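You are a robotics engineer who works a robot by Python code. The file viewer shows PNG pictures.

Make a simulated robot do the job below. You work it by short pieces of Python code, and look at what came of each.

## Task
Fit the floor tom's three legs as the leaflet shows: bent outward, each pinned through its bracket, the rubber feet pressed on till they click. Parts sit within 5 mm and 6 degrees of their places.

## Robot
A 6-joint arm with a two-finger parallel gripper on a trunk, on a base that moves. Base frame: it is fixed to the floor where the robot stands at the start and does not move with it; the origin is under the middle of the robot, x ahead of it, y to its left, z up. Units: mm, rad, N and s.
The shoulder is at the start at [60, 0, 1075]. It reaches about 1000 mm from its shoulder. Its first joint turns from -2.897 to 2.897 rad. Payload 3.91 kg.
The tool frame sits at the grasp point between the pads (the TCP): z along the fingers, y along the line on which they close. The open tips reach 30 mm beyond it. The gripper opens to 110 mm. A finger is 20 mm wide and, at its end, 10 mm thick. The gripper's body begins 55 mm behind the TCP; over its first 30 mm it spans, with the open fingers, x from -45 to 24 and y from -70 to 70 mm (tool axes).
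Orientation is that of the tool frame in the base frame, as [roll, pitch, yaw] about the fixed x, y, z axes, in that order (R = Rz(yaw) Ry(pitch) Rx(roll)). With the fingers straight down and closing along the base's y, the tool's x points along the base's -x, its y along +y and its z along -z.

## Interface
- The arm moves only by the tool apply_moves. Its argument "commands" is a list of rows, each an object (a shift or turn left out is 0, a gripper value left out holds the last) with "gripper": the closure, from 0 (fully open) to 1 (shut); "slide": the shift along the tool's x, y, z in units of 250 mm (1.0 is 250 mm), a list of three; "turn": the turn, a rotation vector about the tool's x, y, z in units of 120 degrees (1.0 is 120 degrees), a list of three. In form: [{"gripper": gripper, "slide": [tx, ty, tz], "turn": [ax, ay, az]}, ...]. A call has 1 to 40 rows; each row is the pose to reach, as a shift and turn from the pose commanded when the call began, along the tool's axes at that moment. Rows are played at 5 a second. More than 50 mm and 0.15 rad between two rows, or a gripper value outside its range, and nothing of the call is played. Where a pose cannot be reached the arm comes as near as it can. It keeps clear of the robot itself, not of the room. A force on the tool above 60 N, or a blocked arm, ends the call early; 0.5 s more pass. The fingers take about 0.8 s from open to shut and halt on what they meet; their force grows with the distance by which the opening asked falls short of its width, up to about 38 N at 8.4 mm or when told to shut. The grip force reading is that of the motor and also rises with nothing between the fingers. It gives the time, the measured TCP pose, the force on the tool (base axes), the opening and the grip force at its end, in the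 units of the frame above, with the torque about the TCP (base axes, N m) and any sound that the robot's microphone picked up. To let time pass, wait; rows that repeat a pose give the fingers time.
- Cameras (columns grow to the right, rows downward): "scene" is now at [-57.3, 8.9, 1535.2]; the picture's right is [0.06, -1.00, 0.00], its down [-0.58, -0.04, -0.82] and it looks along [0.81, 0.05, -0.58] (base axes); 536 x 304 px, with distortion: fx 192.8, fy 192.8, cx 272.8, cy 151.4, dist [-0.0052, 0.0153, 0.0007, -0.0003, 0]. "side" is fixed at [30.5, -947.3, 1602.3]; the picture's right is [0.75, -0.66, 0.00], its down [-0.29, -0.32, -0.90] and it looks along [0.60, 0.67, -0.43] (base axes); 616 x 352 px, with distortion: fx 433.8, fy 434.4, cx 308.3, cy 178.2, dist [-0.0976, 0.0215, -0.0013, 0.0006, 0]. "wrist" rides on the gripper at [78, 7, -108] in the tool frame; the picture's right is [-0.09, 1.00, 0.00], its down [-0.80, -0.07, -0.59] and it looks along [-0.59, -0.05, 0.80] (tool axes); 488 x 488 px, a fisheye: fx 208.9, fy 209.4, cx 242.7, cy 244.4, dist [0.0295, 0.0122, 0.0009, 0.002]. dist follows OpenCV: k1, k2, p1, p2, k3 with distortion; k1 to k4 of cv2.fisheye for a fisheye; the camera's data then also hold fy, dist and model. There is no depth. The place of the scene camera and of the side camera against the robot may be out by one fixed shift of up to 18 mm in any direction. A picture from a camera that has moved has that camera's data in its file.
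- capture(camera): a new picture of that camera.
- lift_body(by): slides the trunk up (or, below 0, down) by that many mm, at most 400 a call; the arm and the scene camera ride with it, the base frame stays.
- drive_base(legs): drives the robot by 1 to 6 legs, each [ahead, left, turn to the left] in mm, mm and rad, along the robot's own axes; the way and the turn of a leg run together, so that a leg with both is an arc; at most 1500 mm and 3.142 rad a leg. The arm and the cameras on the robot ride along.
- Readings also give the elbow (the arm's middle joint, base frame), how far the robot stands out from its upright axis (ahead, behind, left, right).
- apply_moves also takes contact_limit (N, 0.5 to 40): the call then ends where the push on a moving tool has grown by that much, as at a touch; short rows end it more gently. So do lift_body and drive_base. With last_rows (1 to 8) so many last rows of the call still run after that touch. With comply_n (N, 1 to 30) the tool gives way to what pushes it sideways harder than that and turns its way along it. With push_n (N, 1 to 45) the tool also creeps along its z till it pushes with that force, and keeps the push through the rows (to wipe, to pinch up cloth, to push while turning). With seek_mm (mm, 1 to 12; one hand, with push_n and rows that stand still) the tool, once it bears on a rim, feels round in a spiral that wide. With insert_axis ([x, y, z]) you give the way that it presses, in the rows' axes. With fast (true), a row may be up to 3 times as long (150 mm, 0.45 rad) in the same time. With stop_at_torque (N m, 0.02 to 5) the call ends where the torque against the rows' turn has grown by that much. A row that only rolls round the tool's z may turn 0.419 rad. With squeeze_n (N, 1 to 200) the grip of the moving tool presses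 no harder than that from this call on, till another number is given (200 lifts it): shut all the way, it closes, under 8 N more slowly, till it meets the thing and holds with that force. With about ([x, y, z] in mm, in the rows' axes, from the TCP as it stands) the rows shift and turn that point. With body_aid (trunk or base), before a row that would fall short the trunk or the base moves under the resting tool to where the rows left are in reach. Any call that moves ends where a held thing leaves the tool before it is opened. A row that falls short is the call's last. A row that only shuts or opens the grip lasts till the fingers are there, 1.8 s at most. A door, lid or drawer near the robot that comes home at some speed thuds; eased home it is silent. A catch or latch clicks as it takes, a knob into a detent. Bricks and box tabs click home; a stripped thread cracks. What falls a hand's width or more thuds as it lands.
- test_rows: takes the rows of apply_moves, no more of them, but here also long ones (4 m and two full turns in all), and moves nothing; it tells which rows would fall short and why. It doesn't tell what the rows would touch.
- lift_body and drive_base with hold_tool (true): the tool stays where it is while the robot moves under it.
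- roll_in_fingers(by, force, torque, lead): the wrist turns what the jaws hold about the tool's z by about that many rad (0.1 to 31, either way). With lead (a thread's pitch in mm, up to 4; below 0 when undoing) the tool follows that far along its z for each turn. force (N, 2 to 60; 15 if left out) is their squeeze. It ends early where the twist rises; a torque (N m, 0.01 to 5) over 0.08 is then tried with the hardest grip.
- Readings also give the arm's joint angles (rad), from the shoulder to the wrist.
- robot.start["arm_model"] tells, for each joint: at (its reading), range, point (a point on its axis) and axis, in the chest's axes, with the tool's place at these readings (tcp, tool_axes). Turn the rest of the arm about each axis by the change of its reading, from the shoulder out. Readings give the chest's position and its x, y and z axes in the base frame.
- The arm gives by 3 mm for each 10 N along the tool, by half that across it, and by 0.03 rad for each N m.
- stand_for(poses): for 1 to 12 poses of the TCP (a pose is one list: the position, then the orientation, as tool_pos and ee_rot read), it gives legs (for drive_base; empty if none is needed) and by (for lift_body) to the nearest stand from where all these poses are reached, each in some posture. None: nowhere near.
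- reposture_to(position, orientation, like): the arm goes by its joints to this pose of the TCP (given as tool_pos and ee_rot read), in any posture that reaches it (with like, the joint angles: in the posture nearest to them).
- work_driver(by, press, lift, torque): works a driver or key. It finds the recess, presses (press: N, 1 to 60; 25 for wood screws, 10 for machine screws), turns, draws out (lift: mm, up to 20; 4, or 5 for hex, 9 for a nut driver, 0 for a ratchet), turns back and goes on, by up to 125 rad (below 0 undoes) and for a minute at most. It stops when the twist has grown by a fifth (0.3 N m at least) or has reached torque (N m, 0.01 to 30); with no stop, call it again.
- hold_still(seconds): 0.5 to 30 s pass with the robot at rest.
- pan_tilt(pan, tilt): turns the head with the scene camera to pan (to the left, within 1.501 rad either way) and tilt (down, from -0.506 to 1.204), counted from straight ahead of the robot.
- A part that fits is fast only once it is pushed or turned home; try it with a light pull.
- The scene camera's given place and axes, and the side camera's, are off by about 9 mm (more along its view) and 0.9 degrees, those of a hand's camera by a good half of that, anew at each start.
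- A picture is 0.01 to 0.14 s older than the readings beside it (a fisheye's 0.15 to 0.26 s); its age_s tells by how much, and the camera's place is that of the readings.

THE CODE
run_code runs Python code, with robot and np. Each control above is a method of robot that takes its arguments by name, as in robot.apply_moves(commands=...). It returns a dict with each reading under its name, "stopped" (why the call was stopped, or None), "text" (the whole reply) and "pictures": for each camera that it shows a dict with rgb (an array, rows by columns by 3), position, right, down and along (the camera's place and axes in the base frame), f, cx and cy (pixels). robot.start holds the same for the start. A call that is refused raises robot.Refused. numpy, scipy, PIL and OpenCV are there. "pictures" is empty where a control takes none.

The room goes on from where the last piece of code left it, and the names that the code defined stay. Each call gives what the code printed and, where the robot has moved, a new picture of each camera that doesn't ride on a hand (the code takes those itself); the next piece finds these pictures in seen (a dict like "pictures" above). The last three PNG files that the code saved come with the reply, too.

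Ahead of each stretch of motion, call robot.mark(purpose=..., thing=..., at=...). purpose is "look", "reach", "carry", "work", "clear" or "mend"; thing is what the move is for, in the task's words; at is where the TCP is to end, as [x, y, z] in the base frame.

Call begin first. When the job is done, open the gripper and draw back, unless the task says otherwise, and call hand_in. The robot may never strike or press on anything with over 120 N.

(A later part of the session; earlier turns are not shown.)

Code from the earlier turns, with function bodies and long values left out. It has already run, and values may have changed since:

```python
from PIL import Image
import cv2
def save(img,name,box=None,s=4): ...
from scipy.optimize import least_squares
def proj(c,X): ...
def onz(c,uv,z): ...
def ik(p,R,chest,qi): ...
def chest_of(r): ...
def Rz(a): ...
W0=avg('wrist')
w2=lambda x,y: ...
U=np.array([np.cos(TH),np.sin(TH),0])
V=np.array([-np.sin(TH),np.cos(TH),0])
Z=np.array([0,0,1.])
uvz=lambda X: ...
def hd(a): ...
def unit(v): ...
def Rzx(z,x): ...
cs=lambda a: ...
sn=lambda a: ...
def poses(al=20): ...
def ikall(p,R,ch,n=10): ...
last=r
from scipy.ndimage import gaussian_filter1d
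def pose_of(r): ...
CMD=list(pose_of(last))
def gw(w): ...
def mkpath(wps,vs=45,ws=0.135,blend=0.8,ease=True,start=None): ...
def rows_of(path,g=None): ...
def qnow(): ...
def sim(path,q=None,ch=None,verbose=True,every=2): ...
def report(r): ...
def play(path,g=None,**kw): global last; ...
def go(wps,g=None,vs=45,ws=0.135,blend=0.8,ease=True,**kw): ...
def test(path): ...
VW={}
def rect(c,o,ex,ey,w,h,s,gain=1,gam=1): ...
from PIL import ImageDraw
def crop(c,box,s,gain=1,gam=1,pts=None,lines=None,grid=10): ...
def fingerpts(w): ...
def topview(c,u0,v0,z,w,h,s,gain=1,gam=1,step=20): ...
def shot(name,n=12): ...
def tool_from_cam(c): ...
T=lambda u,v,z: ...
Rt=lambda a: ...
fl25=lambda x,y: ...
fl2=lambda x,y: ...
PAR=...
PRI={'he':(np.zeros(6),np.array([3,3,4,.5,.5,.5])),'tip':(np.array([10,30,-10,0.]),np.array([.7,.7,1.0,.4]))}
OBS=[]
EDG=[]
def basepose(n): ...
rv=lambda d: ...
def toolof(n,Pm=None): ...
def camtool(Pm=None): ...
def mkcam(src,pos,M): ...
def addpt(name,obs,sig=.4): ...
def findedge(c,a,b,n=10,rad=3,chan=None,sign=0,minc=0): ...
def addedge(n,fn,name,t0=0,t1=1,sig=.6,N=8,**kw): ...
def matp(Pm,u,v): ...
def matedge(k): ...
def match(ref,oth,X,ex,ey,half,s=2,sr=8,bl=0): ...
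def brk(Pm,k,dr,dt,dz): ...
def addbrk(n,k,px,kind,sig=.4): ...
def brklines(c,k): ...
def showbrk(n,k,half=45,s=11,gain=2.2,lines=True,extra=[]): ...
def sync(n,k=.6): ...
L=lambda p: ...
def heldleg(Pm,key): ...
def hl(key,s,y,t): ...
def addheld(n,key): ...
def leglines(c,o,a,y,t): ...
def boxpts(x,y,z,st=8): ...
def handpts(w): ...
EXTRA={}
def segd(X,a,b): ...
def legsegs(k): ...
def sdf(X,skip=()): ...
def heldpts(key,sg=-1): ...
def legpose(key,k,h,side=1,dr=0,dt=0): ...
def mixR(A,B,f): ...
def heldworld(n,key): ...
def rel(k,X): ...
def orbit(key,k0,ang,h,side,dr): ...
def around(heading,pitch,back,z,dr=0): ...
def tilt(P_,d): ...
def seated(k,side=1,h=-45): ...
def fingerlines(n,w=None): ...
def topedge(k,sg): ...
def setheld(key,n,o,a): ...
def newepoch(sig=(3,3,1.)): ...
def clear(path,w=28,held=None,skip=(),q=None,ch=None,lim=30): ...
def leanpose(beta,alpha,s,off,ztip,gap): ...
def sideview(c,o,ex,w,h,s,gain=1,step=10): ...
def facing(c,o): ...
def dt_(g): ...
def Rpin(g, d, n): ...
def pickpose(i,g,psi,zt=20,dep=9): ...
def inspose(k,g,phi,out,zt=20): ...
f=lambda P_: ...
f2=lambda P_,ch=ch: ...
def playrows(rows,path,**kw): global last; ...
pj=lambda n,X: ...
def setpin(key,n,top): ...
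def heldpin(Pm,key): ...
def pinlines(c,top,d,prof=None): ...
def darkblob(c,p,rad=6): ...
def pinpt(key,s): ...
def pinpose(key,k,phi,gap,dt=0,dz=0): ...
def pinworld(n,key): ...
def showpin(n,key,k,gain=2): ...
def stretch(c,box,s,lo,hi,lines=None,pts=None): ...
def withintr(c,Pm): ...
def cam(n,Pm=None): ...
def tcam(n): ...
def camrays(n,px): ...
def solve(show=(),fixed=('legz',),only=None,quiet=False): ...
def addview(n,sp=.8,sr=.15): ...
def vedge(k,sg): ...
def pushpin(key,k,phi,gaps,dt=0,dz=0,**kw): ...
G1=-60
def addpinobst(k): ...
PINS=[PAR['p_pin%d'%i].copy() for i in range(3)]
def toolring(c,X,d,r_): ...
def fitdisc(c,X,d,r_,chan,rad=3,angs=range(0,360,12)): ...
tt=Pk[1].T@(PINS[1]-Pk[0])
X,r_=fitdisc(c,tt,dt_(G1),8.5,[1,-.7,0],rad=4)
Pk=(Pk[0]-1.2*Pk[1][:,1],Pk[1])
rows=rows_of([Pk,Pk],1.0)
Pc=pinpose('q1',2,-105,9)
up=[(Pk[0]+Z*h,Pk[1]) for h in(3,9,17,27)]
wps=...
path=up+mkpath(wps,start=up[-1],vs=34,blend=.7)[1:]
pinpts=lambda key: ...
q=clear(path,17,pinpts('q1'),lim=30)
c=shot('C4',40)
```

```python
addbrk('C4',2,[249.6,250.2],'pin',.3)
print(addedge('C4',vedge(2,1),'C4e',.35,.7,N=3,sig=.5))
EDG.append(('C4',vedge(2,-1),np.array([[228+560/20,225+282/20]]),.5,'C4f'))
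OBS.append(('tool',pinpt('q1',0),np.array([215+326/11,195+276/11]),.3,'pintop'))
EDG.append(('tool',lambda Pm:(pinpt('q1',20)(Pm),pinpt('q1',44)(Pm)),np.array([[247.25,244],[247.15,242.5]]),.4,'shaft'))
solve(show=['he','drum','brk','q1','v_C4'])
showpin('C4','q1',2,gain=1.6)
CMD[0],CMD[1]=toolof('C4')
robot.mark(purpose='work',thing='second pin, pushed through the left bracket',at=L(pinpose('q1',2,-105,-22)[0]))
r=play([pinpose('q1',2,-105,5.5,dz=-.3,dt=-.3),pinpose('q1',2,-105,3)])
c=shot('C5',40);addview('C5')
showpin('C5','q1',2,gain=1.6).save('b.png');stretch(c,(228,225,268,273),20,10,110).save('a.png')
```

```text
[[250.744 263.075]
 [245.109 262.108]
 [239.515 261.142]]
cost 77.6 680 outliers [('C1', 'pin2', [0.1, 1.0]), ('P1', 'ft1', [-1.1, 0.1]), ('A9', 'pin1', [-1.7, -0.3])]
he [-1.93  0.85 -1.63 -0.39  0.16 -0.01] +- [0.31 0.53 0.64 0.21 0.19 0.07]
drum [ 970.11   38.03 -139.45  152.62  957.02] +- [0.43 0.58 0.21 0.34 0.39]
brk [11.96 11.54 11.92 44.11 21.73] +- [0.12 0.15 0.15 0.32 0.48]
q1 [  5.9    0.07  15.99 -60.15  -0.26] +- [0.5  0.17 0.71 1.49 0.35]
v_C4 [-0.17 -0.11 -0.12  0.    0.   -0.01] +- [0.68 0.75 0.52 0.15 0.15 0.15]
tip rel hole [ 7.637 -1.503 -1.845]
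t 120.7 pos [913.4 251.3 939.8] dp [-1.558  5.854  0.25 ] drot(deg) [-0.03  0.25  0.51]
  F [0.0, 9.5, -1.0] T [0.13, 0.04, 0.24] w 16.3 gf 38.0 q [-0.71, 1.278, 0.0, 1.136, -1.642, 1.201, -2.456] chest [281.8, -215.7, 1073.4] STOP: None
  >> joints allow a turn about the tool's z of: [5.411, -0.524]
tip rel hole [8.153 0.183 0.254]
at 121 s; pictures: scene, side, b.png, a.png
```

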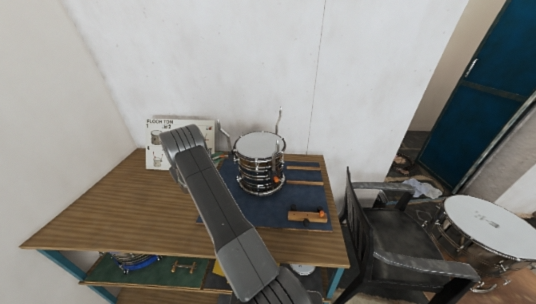

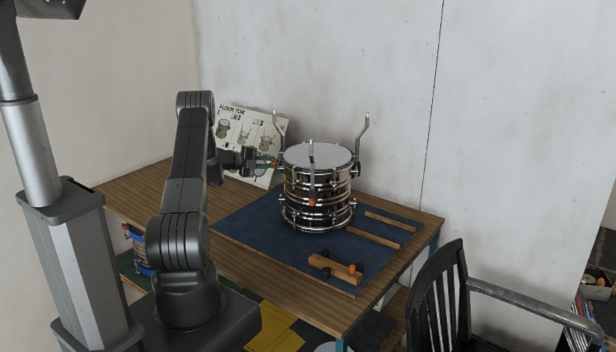

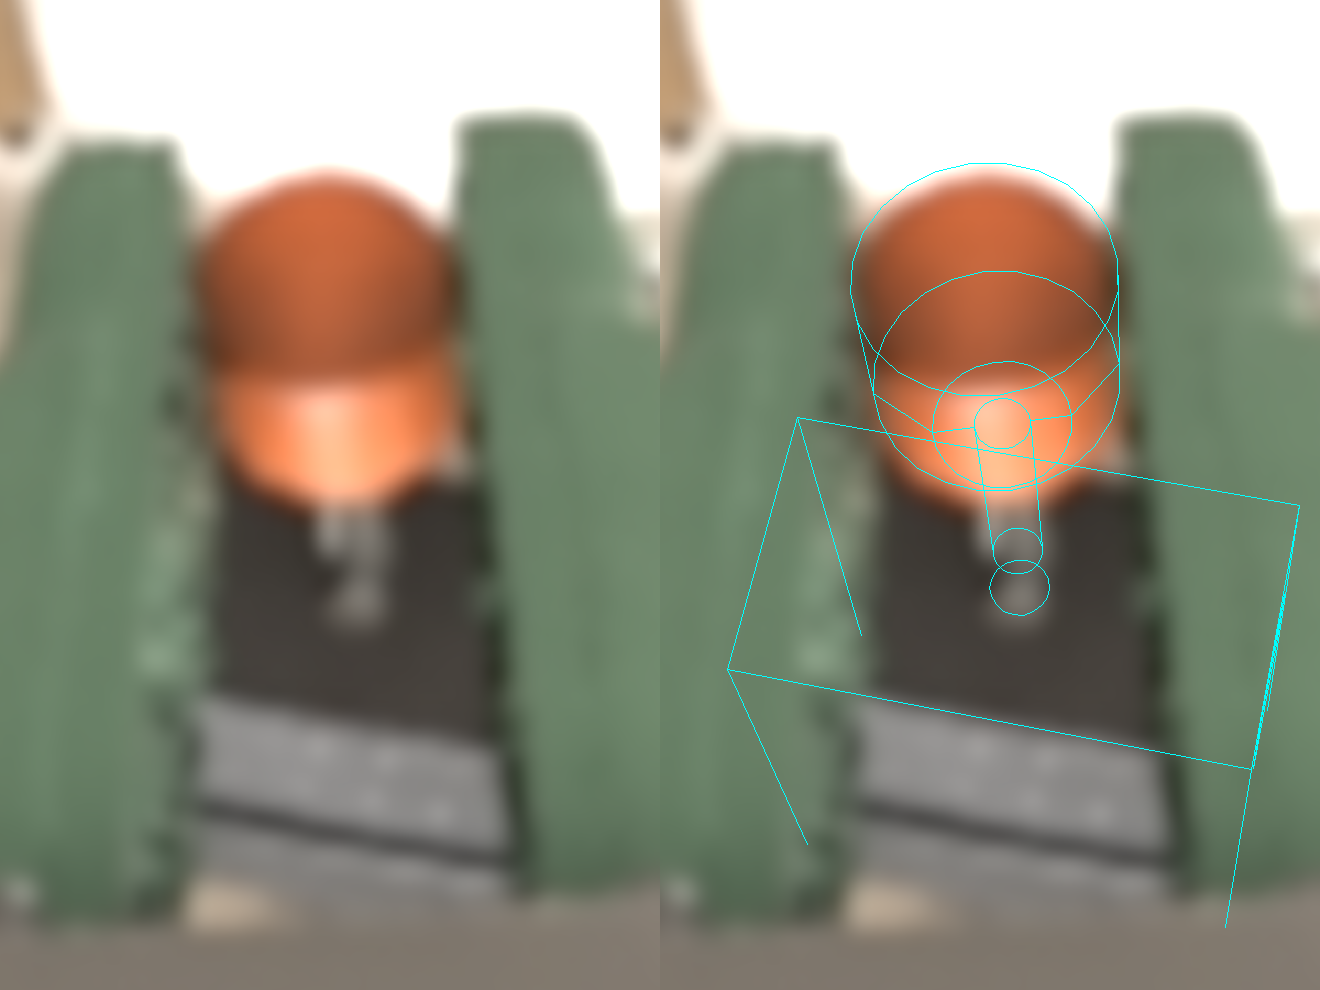

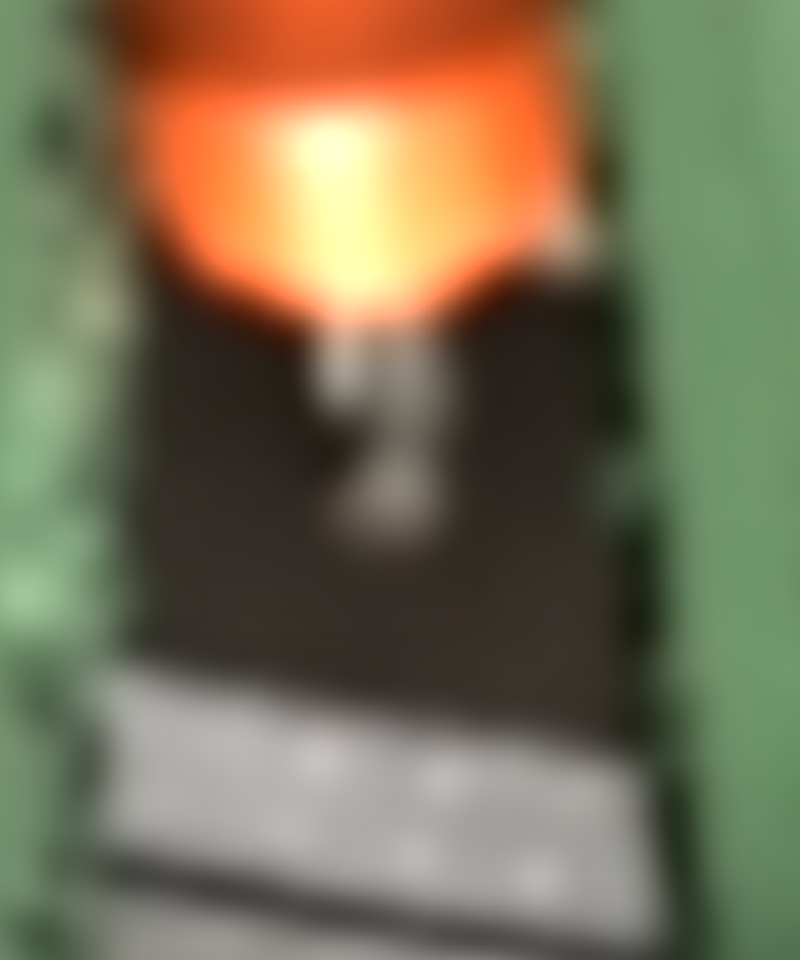

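```python
PROF=[(0,8.5),(16,8.5),(22,5),(22,2.5),(42,2.5),(51.5,1.2)]
robot.mark(purpose='mend',thing='second pin, eased off the rim of the hole',at=L(pinpose('q1',2,-105,9,dt=1)[0]))
r=play([pinpose('q1',2,-105,7.5),pinpose('q1',2,-105,9,dt=1)])
c=shot('C6',60);addview('C6')
showpin('C6','q1',2,gain=1.6).save('b.png')
Image.fromarray(np.hstack([np.array(stretch(VW[n],(237,237,259,265),22,15,90)) for n in('C4','C5','C6')])).save('a.png')
Image.fromarray(np.hstack([np.array(stretch(VW[n],(237,242,259,270),22,*lh,lines=pinlines(tcam(n),*heldpin(PAR,'q0'))[5:6])) for n,lh in(('P4',(30,150)),('A9',(10,80)),('A10',(10,80)))])).save('c.png')
```

```text
t 121.9 pos [912.4 250.5 940.1] dp [-0.476 -0.661  0.55 ] drot(deg) [-0.25  0.14 -0.1 ]
  F [-1.3, 0.6, 1.0] T [0.05, 0.0, 0.02] w 16.3 gf 38.1 q [-0.717, 1.286, 0.0, 1.122, -1.63, 1.215, -2.466] chest [281.7, -216.6, 1074.8] STOP: None
  >> joints allow a turn about the tool's z of: [5.411, -0.524]
tip rel hole [8.51  2.497 0.212]
at 122 s; pictures: scene, side, b.png, a.png, c.png
```

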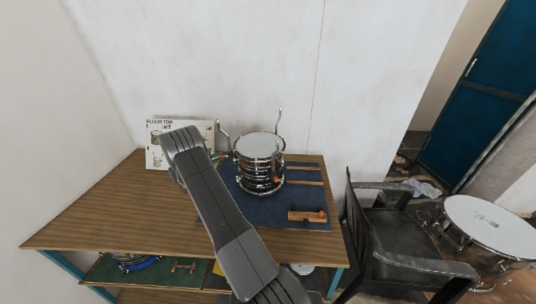

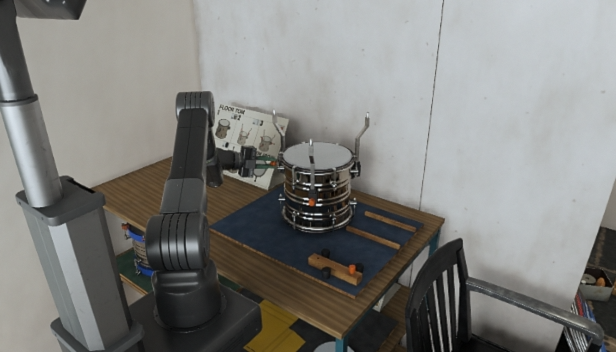

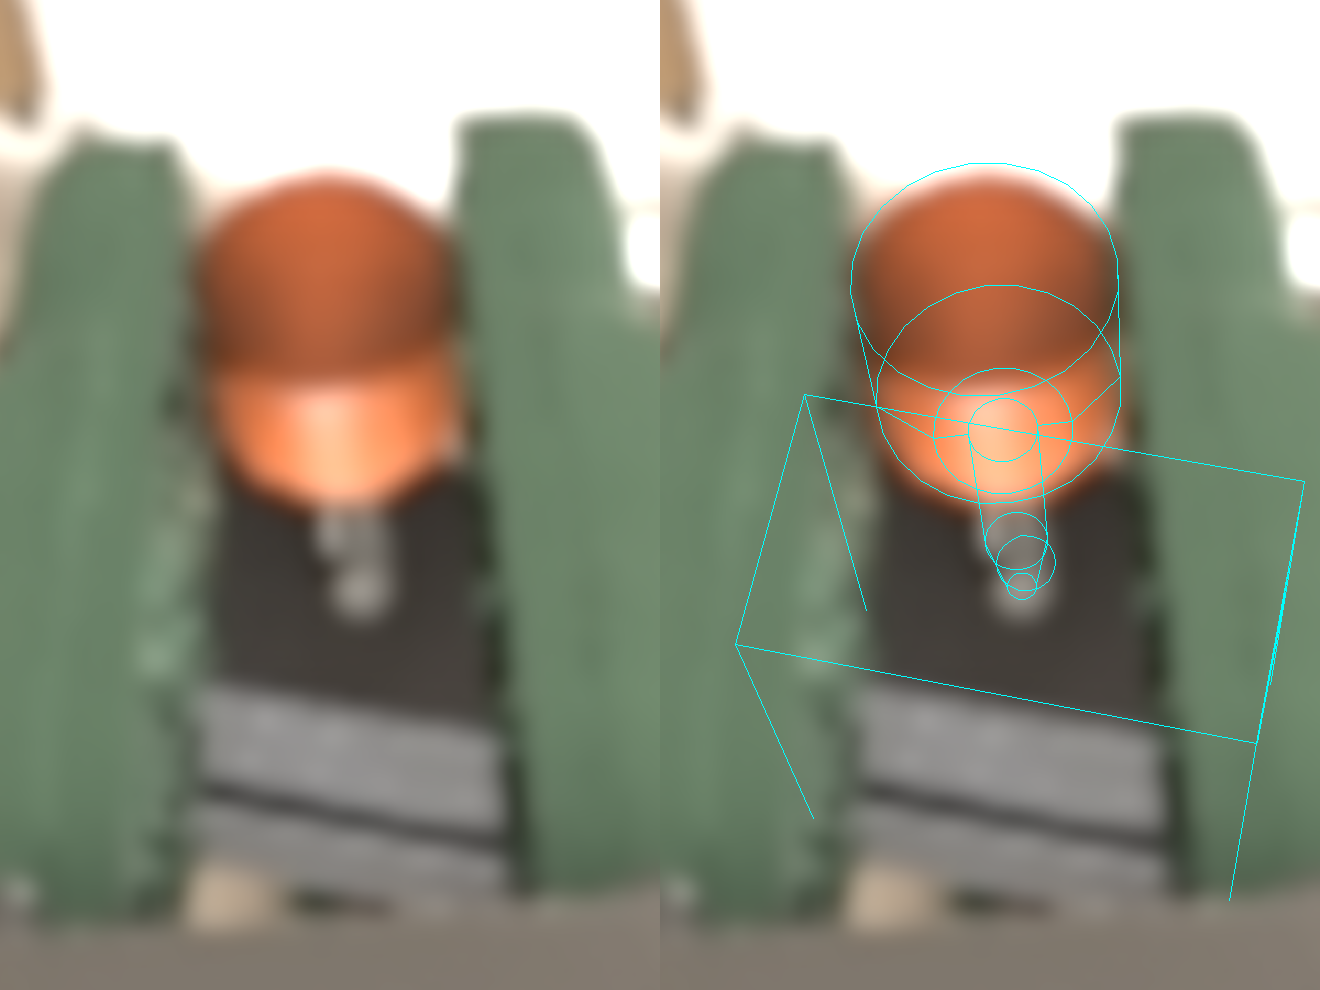

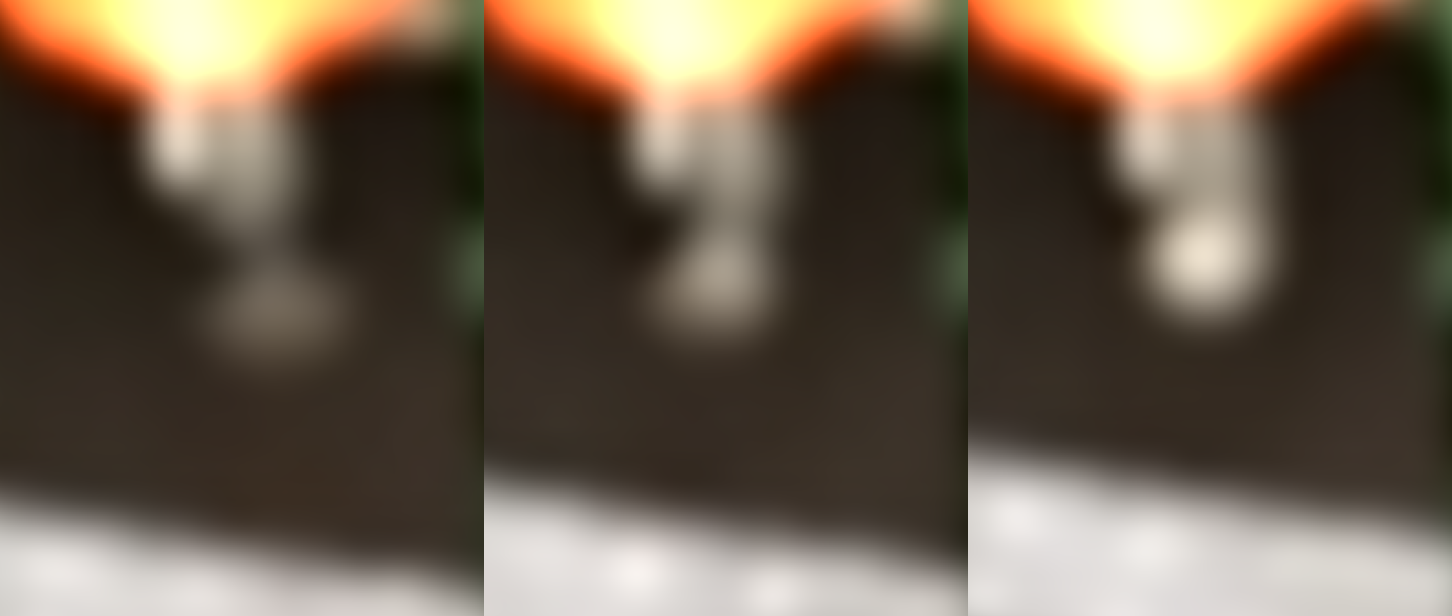

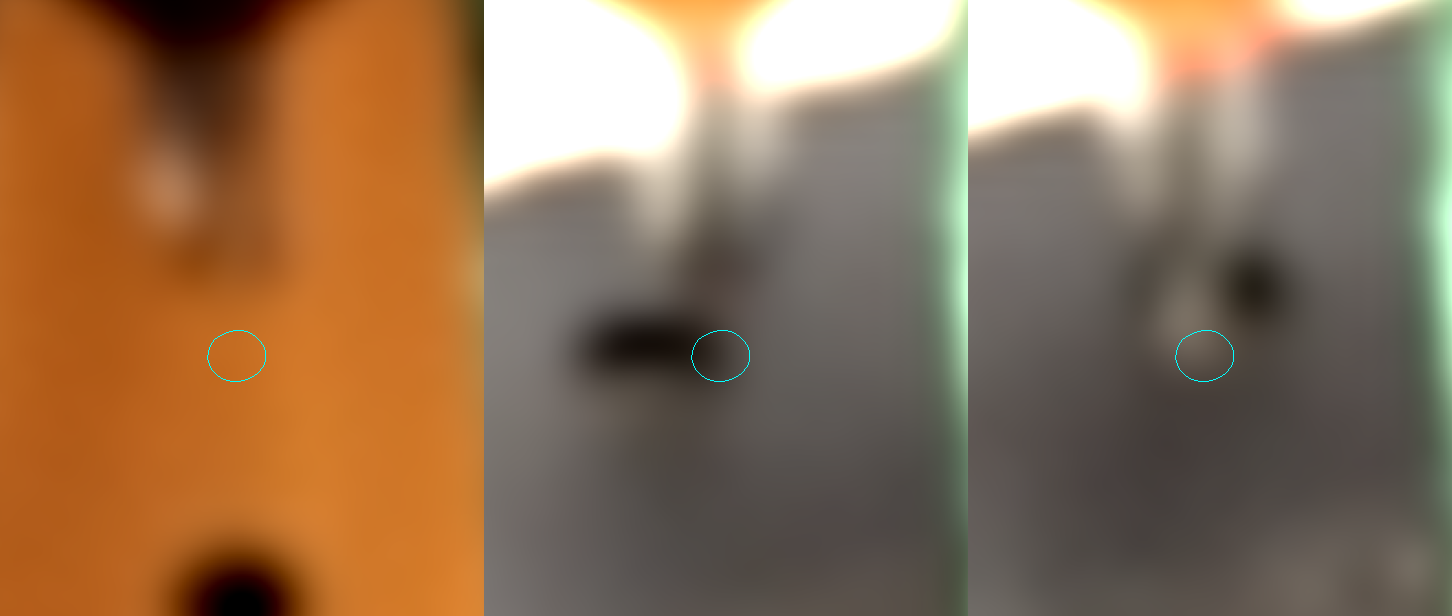

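```python
robot.mark(purpose='work',thing='second pin, pushed through the left bracket',at=L(pinpose('q1',2,-105,-22)[0]))
r,g_=pushpin('q1',2,-105,[8,7,6,4.5,3,1,-1,-3,-5,-7,-9,-11,-13,-15,-17,-19,-20.5,-22,-23,-24,-25,-26,-27],dt=1,contact_limit=5)
c=shot('C7',30);addview('C7')
showpin('C7','q1',2,gain=1.6).save('b.png')
```

```text
t 126.1 pos [917.3 224.8 939.7] dp [-2.166  9.03   0.15 ] drot(deg) [0.02 0.23 0.16]
  F [0.0, 1.8, -0.4] T [0.06, 0.01, 0.03] w 16.3 gf 37.8 q [-0.682, 1.25, 0.0, 1.208, -1.676, 1.187, -2.409] chest [281.7, -216.4, 1074.8] STOP: stopped in row 18: the force on the tool changed by as much as was asked; the commanded pose now lies on the row's line, as far along as the tool got
  >> joints allow a turn about the tool's z of: [5.411, -0.524]
  >> stopped in row 18: the force on the tool changed by as much as was asked; the commanded pose now lies on the row's line, as far along as the tool got
gap -17.7 F r,t,z [ 1.8 -0.3 -0.4]
tip rel hole [-18.166   2.081   0.606]
at 126 s; pictures: scene, side, b.png
```

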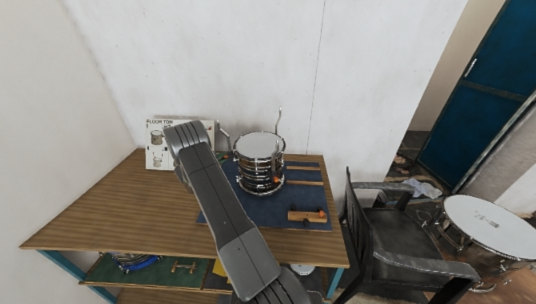

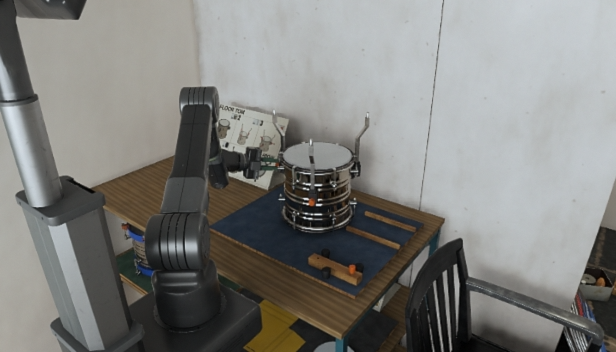

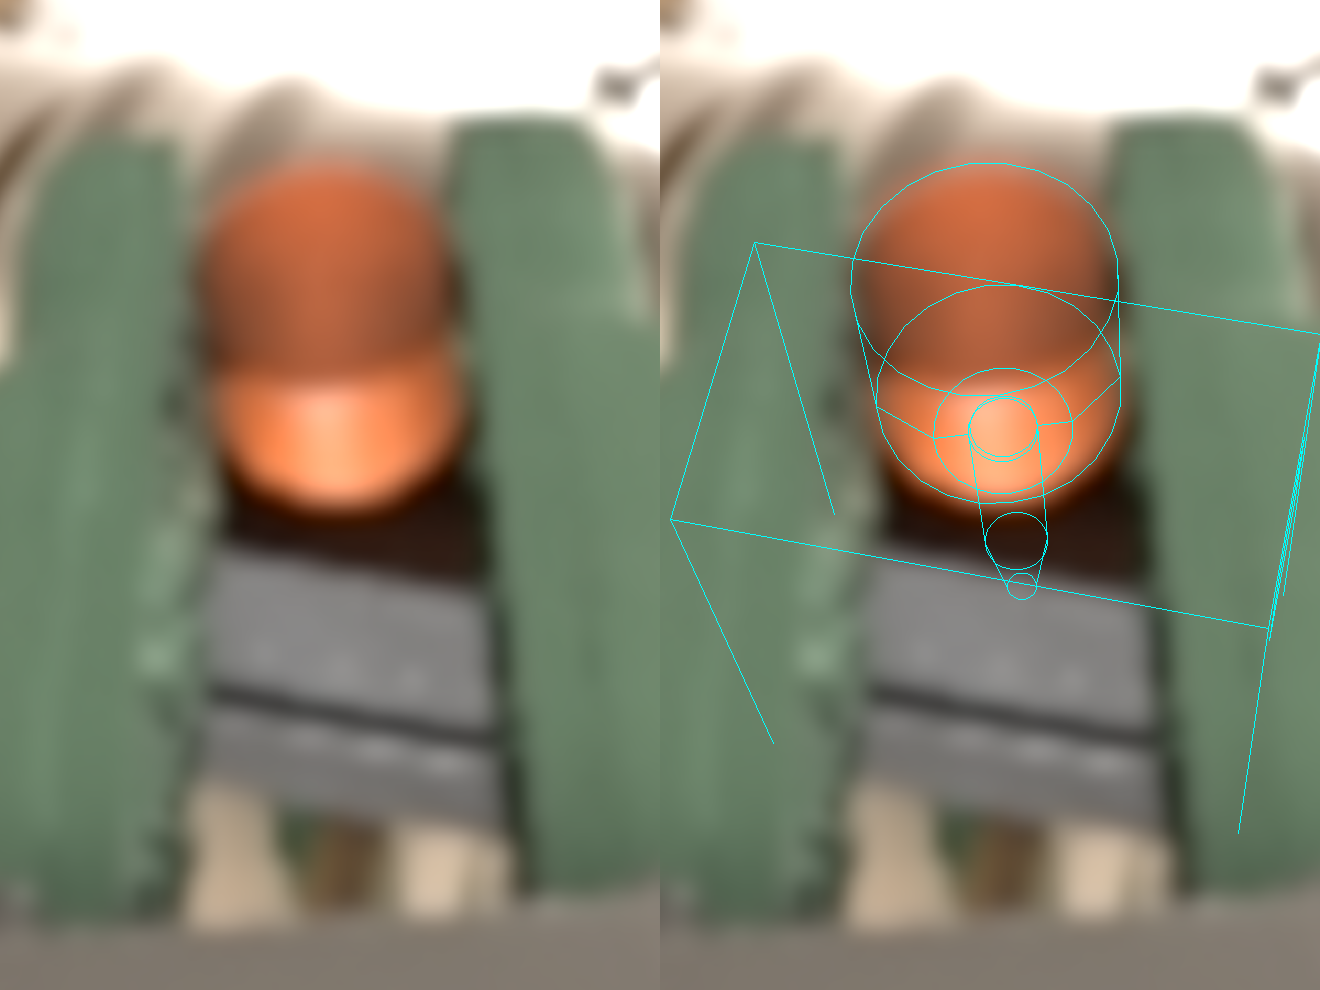

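```python
r,g_=pushpin('q1',2,-105,[-18.7,-19.7,-20.7,-21.7,-22.6,-23.5,-24.4,-25.3,-26.2,-27.1,-28,-29,-30],dt=1,contact_limit=11)
c=shot('C8',30);addview('C8')
showpin('C8','q1',2,gain=1.6).save('b.png')
def fullleg(c,k):
    Ls=[]
    for i in(-1,1):
        for j in(-1,1): Ls.append(np.array([brk(PAR,k,6*i+np.interp(s,[145,185],[0,36]),6*j,s-45) for s in list(range(56,216,8))+[215]]))
    Ls.append(np.array([brk(PAR,k,36+4.5*cs(a),4.5*sn(a),231-45) for a in range(0,361,30)]))
    for s in(145,185,215):Ls.append(np.array([brk(PAR,k,6*i+np.interp(s,[145,185],[0,36]),6*j,s-45) for i,j in[(1,1),(1,-1),(-1,-1),(-1,1),(1,1)]]))
    return [proj(c,l) for l in Ls]
Image.fromarray(np.vstack([np.array(crop(cam(n),b,9,lines=fullleg(cam(n),k))) for n,k,b in(('C4',2,(340,250,480,300)),('C8',2,(340,240,480,290)),('A9',0,(20,270,160,320)))])).save('a.png')
```

```text
t 128.0 pos [916.8 224.5 939.9] dp [-3.215 11.68   0.35 ] drot(deg) [0.24 0.16 0.34]
  F [-0.5, 3.0, 0.0] T [0.06, 0.01, 0.02] w 16.3 gf 38.0 q [-0.681, 1.246, 0.0, 1.215, -1.682, 1.185, -2.4] chest [281.7, -216.3, 1074.8] STOP: stopped in row 7: the force on the tool changed by as much as was asked; the commanded pose now lies on the row's line, as far along as the tool got
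  >> joints allow a turn about the tool's z of: [5.411, -0.524]
  >> stopped in row 7: the force on the tool changed by as much as was asked; the commanded pose now lies on the row's line, as far along as the tool got
gap -17.9 F r,t,z [ 3.  -0.1  0. ]
tip rel hole [-18.13    2.54    0.228]
at 128 s; pictures: scene, side, b.png, a.png
```

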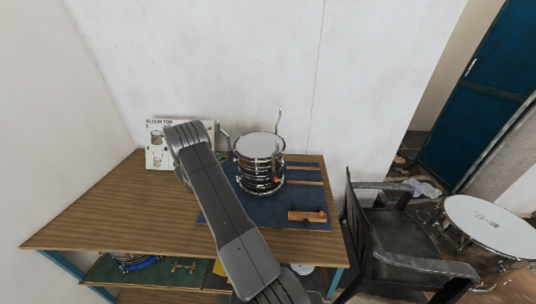

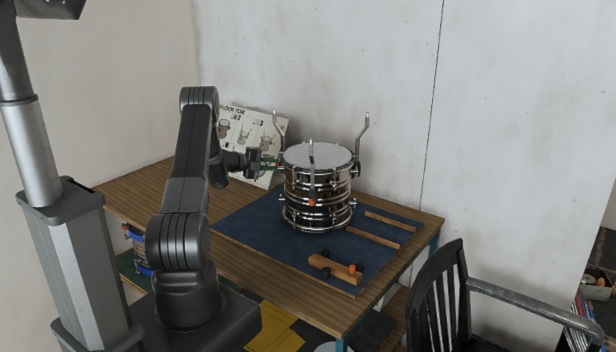

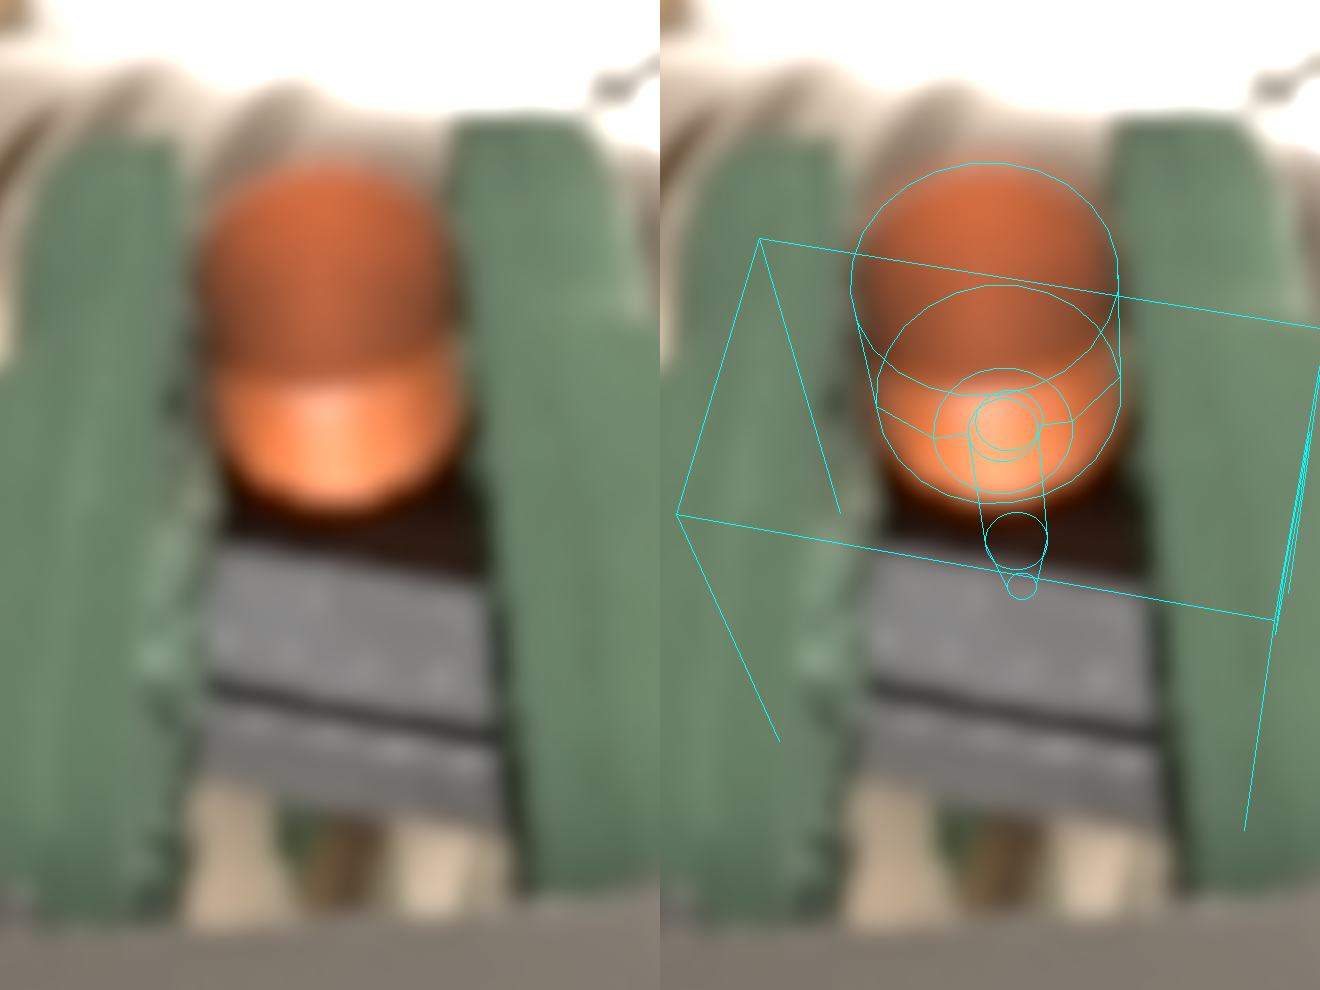

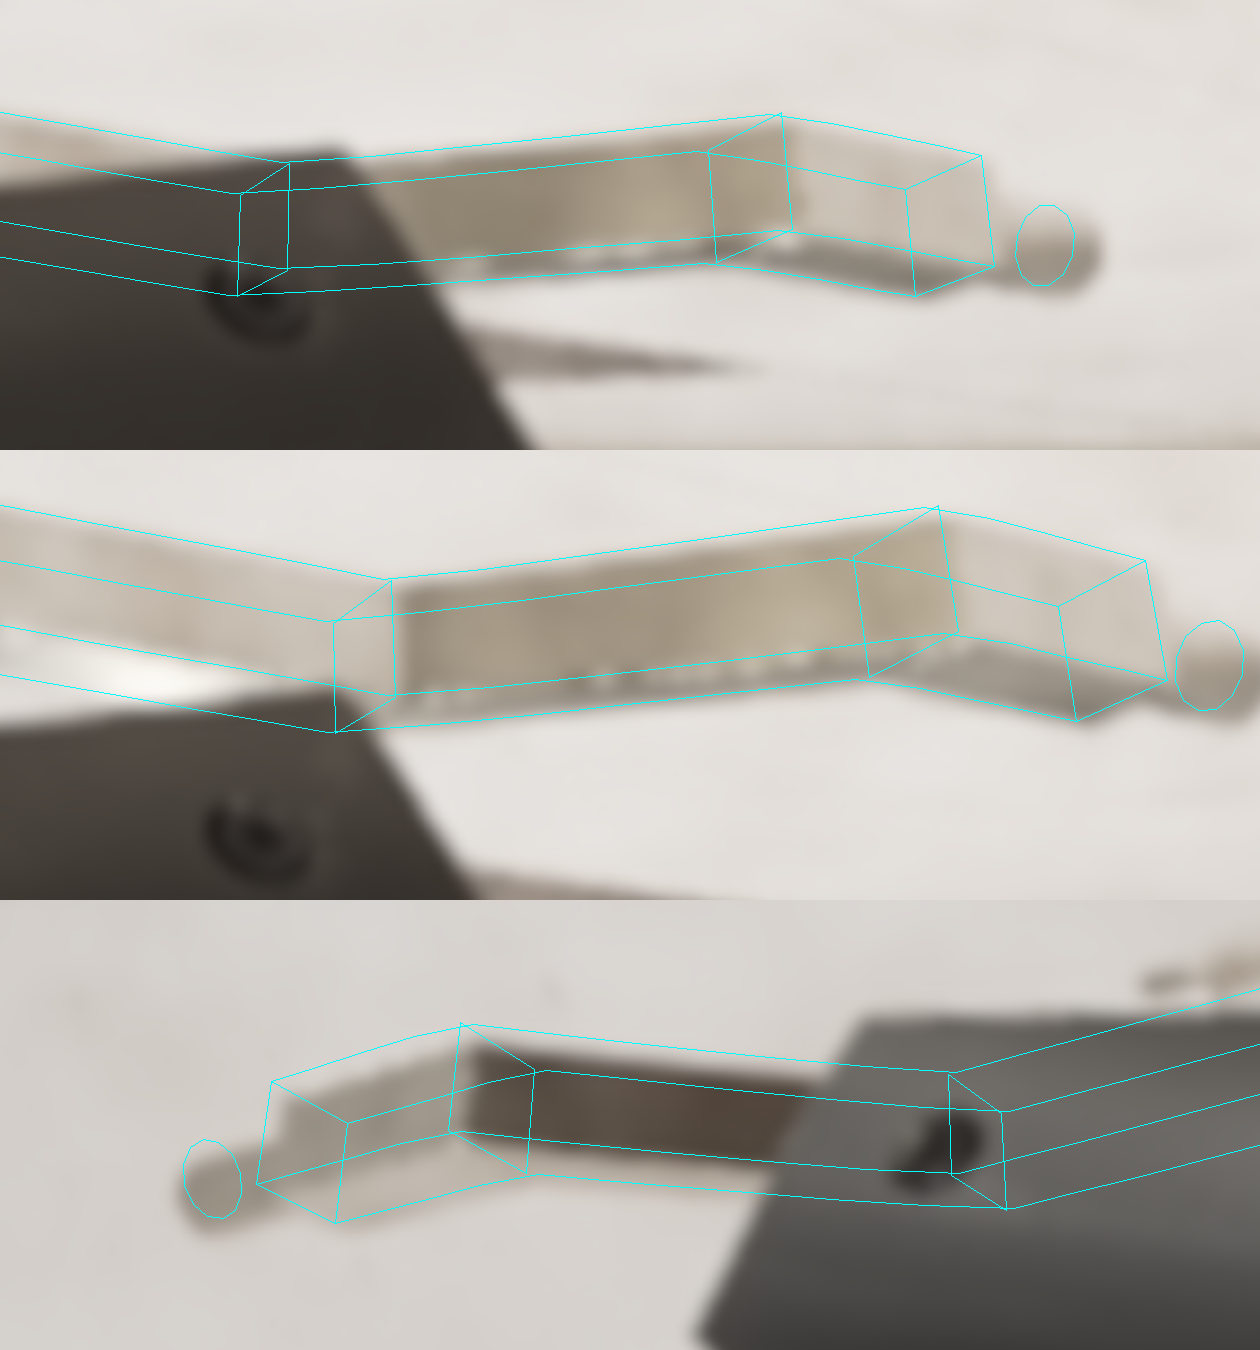

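```python
PROF=[(0,8.5),(17,8.5),(22,5),(22,2.5),(42,2.5),(48,1.3)]
addpinobst(2)
ch=chest_of(last)
def mkq(key,g,zt,dep=6):
    t=np.array([0,0,zt])-dep*dt_(g);PAR[key]=np.array([t[0],0,t[2],g,0]);PRI[key]=(PAR[key].copy(),np.array([.8,.25,.8,1.5,.5]))
for du,dv,dz in((0,0,0),(0,0,-100),(0,-130,0),(8,-130,0),(0,-130,-100)):
    c2=(ch[0]+U*du+V*dv+Z*dz,ch[1]);print(du,dv,dz)
    for g in(-80,-84,-87):
        mkq('q2',g,21);o=[]
        for phi in(90,105):
            for qi in([.2,1.6,.4,-1.5,-1.4,-.4],[.2,1.5,.3,1.6,1.4,2.9]):
                q,e=ik(*pinpose('q2',1,phi,13),c2,np.array(qi));o.append(q[2:].round(2).tolist() if e<.5 else round(e))
        print('  ',g,o)
for psi in(-40,-25,-10,12,30,45,60):
    P_=pickpose(2,-85,psi,21,6);sol=ikall(*P_,ch,8);print(psi,[s.round(2).tolist() for s in sol])
    for s in sol: clear([P_],28,q=s,lim=25)
print(robot.test_rows(commands=rows_of([pickpose(2,-85,40,21,6)]))['text'])
```

```text
0 0 0
   -80 [12, 15, 8, 27]
   -84 [1, 5, [0.16, -1.78, -1.35, -0.2], 19]
   -87 [[0.26, -1.48, -1.35, -0.41], [0.11, 1.61, 1.35, 2.98], [0.34, -1.74, -1.27, -0.3], 13]
0 0 -100
   -80 [4, 21, 5, 40]
   -84 [[0.26, -1.52, -1.4, -0.28], 13, [0.24, -1.8, -1.37, -0.11], 32]
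   -87 [[0.41, -1.49, -1.35, -0.36], 7, [0.39, -1.77, -1.3, -0.2], 27]
0 -130 0
   -80 [[0.23, -1.47, -1.32, -0.4], [0.09, 1.61, 1.31, 2.99], [0.3, -1.74, -1.25, -0.24], 19]
   -84 [[0.42, -1.4, -1.26, -0.52], [0.22, 1.65, 1.25, 2.91], [0.47, -1.67, -1.16, -0.35], 11]
   -87 [[0.52, -1.34, -1.22, -0.59], [0.3, 1.68, 1.2, 2.86], [0.56, -1.62, -1.1, -0.42], 6]
8 -130 0
   -80 [[0.34, -1.45, -1.33, -0.46], [0.16, 1.62, 1.32, 2.95], [0.4, -1.72, -1.24, -0.3], 15]
   -84 [[0.49, -1.38, -1.27, -0.56], [0.28, 1.66, 1.25, 2.88], [0.54, -1.66, -1.16, -0.39], 7]
   -87 [[0.58, -1.33, -1.23, -0.63], [0.35, 1.69, 1.2, 2.83], [0.63, -1.6, -1.1, -0.46], 2]
0 -130 -100
   -80 [[0.38, -1.48, -1.32, -0.35], 8, [0.35, -1.77, -1.27, -0.14], 33]
   -84 [[0.53, -1.42, -1.25, -0.45], [0.3, 1.62, 1.24, 3.0], [0.5, -1.72, -1.18, -0.23], 26]
   -87 [[0.61, -1.37, -1.2, -0.51], [0.38, 1.64, 1.19, 2.95], [0.6, -1.68, -1.11, -0.29], 21]
-40 [[0.19, 1.45, 2.08, -2.4, 1.77, 0.26]]
rows 1 ikerr 0.0 maxstep 0 qend [ 0.19  1.45  2.08 -2.4   1.77  0.26] min|q5| 1.77 margin [2.68 0.61 0.58 0.46 0.24 2.75]
   {('body', 'table'): (6.3, 0), ('body', 'foot0'): (24.1, 0), ('body', 'foot2'): (-4.7, 0), ('body', 'block-10'): (-3.1, 0), ('body', 'block10'): (0.3, 0), ('fing', 'foot1'): (6.6, 0), ('fing', 'foot2'): (4.1, 0), ('fing', 'pin2'): (3.7, 0), ('fing', 'block-10'): (8.8, 0), ('fing', 'block10'): (9.5, 0), ('fore', 'table'): (-7.7, 0), ('wrist', 'table'): (3.1, 0), ('wrist', 'foot2'): (24.9, 0)}
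-25 [[-0.02, 1.46, 1.94, 0.67, -1.69, -2.98]]
rows 1 ikerr 0.0 maxstep 0 qend [-0.02  1.46  1.94  0.67 -1.69 -2.98] min|q5| 1.69 margin [2.84 0.6  0.72 2.19 0.32 0.02]
   {('body', 'table'): (6.3, 0), ('body', 'foot2'): (0.2, 0), ('body', 'block-10'): (6.6, 0), ('fing', 'foot1'): (11.9, 0), ('fing', 'foot2'): (3.4, 0), ('fing', 'pin2'): (3.6, 0), ('fing', 'block-10'): (8.9, 0), ('fing', 'block10'): (9.2, 0), ('upper', 'leg0'): (1.4, 0), ('fore', 'leg0'): (4.4, 0), ('fore', 'table'): (-7.8, 0), ('wrist', 'table'): (3.1, 0)}
-10 [[0.69, 1.5, 2.02, 2.83, 1.85, -0.11]]
rows 1 ikerr 0.0 maxstep 0 qend [ 0.69  1.5   2.02  2.83  1.85 -0.11] min|q5| 1.85 margin [2.17 0.56 0.64 0.04 0.16 2.89]
   {('body', 'table'): (6.3, 0), ('body', 'foot2'): (9.6, 0), ('fing', 'foot1'): (15.9, 0), ('fing', 'foot2'): (7.4, 0), ('fing', 'pin2'): (3.5, 0), ('fing', 'block-10'): (9.7, 0), ('fing', 'block10'): (9.0, 0), ('wrist', 'table'): (3.1, 0)}
12 [[0.9, 1.43, 1.86, 2.25, 1.58, -0.11], [0.53, 1.47, 2.09, -0.55, -1.84, 2.93]]
rows 1 ikerr 0.0 maxstep 0 qend [ 0.9   1.43  1.86  2.25  1.58 -0.11] min|q5| 1.58 margin [1.97 0.63 0.79 0.61 0.43 2.89]
   {('body', 'table'): (6.3, 0), ('fing', 'foot1'): (19.9, 0), ('fing', 'foot2'): (20.2, 0), ('fing', 'pin2'): (3.4, 0), ('fing', 'block-10'): (10.3, 0), ('fing', 'block10'): (8.9, 0), ('wrist', 'table'): (3.1, 0)}
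rows 1 ikerr 0.0 maxstep 0 qend [ 0.53  1.47  2.09 -0.55 -1.84  2.93] min|q5| 1.84 margin [2.33 0.59 0.56 2.31 0.16 0.07]
   {('body', 'table'): (6.3, 0), ('fing', 'foot1'): (19.9, 0), ('fing', 'foot2'): (20.2, 0), ('fing', 'pin2'): (3.4, 0), ('fing', 'block-10'): (10.3, 0), ('fing', 'block10'): (8.9, 0), ('wrist', 'table'): (3.1, 0)}
30 [[0.94, 1.36, 1.7, 1.88, 1.46, 0.07], [0.78, 1.41, 2.01, -1.09, -1.61, 2.9]]
rows 1 ikerr 0.0 maxstep 0 qend [0.94 1.36 1.7  1.88 1.46 0.07] min|q5| 1.46 margin [1.92 0.7  0.95 0.98 0.55 2.93]
   {('body', 'table'): (6.3, 0), ('body', 'chair'): (0.0, 0), ('fing', 'foot1'): (15.4, 0), ('fing', 'pin2'): (3.5, 0), ('fing', 'block-10'): (9.7, 0), ('fing', 'block10'): (8.9, 0), ('wrist', 'table'): (3.1, 0), ('wrist', 'chair'): (13.4, 0)}
rows 1 ikerr 0.0 maxstep 0 qend [ 0.78  1.41  2.01 -1.09 -1.61  2.9 ] min|q5| 1.61 margin [2.08 0.65 0.64 1.77 0.39 0.11]
   {('body', 'table'): (6.3, 0), ('body', 'chair'): (0.0, 0), ('fing', 'foot1'): (15.4, 0), ('fing', 'pin2'): (3.5, 0), ('fing', 'block-10'): (9.7, 0), ('fing', 'block10'): (8.9, 0), ('wrist', 'table'): (3.1, 0), ('wrist', 'chair'): (13.4, 0)}
45 [[0.92, 1.34, 1.55, 1.62, 1.47, 0.25]]
rows 1 ikerr 0.0 maxstep 0 qend [0.92 1.34 1.55 1.62 1.47 0.25] min|q5| 1.47 margin [1.94 0.72 1.1  1.24 0.54 2.75]
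   {('body', 'table'): (6.3, 0), ('body', 'chair'): (0.0, 0), ('cam', 'chair'): (0.0, 0), ('fing', 'foot1'): (11.1, 0), ('fing', 'pin2'): (3.5, 0), ('fing', 'block-10'): (9.1, 0), ('fing', 'block10'): (9.2, 0), ('fore', 'chair'): (2.7, 0), ('wrist', 'table'): (3.1, 0), ('wrist', 'chair'): (-26.9, 0)}
60 [[0.88, 1.34, 1.4, 1.4, 1.55, 0.4]]
rows 1 ikerr 0.0 maxstep 0 qend [0.88 1.34 1.4  1.4  1.55 0.4 ] min|q5| 1.55 margin [1.98 0.72 1.25 1.46 0.46 2.61]
   {('body', 'table'): (6.3, 0), ('body', 'chair'): (0.0, 0), ('cam', 'chair'): (0.0, 0), ('fing', 'foot1'): (6.0, 0), ('fing', 'pin2'): (3.6, 0), ('fing', 'block-10'): (8.8, 0), ('fing', 'block10'): (9.4, 0), ('fore', 'chair'): (-35.4, 0), ('wrist', 'chair'): (-55.0, 0)}
would fall short: row 1 (row 1: joint 4 at its end (1 is at the shoulder); short by 327.0 mm and 1.047 rad; another posture of the arm reaches the last pose; with body_aid the robot looks for a place from which the rows are in reach)
at 128 s; pictures: scene, side
```

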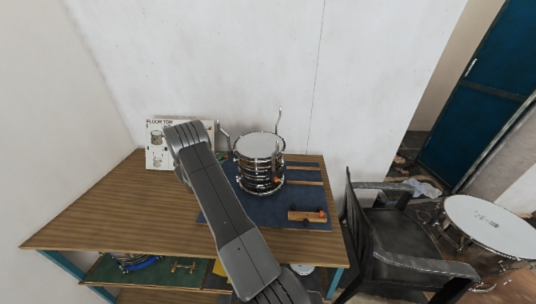

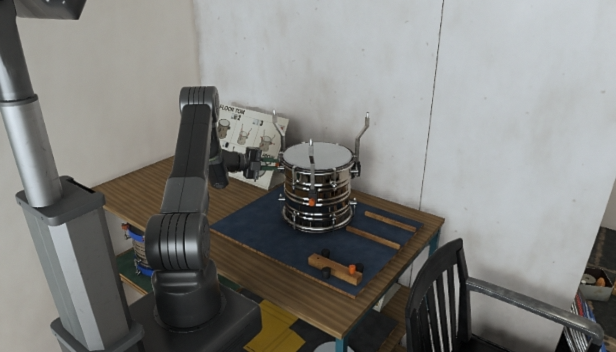

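```python
VW['W0']=W0;W0['tp'],W0['tR']=pose_of(robot.start);W0['w']=110
ims=[]
for n in('W0','w0','P5','P1'):
    im=topview(cam(n),200,-650,0,1200,1300,.55,gain=1.3,step=100);d=ImageDraw.Draw(im)
    for (u_,v_),col in(((230,-271),'red'),((237,-400),'lime')):
        x=(-650-v_+600)*.55;y=(200-u_+650)*.55;d.ellipse([x-154,y-154,x+154,y+154],outline=col)
    ims.append(np.array(im))
Image.fromarray(np.vstack([np.hstack(ims[:2]),np.hstack(ims[2:])])).save('a.png')
crop(VW['P5'],(330,30,488,380),4).save('b.png')
for n in('P1','P4','P5','A5'):
    c=cam(n);px=findedge(c,T(530,-500 if n!='A5' else -100,772),T(530,-250 if n!='A5' else 300,772),5,rad=5);print(n,[uvz(onz(c,p,772)).round()[:2] for p in px])
```

```text
P1 [array([ 524., -479.]), array([ 525., -428.]), array([ 527., -376.]), array([ 528., -326.]), array([ 528., -275.])]
P4 [array([ 528., -476.]), array([ 529., -425.]), array([ 532., -375.]), array([ 531., -325.]), array([ 534., -275.])]
P5 [array([ 528., -476.]), array([ 528., -426.]), array([ 531., -375.]), array([ 531., -325.]), array([ 531., -275.])]
A5 [array([546., -70.]), array([540.,  12.]), array([542.,  90.]), array([543., 167.]), array([543., 246.])]
at 128 s; pictures: a.png, b.png
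```

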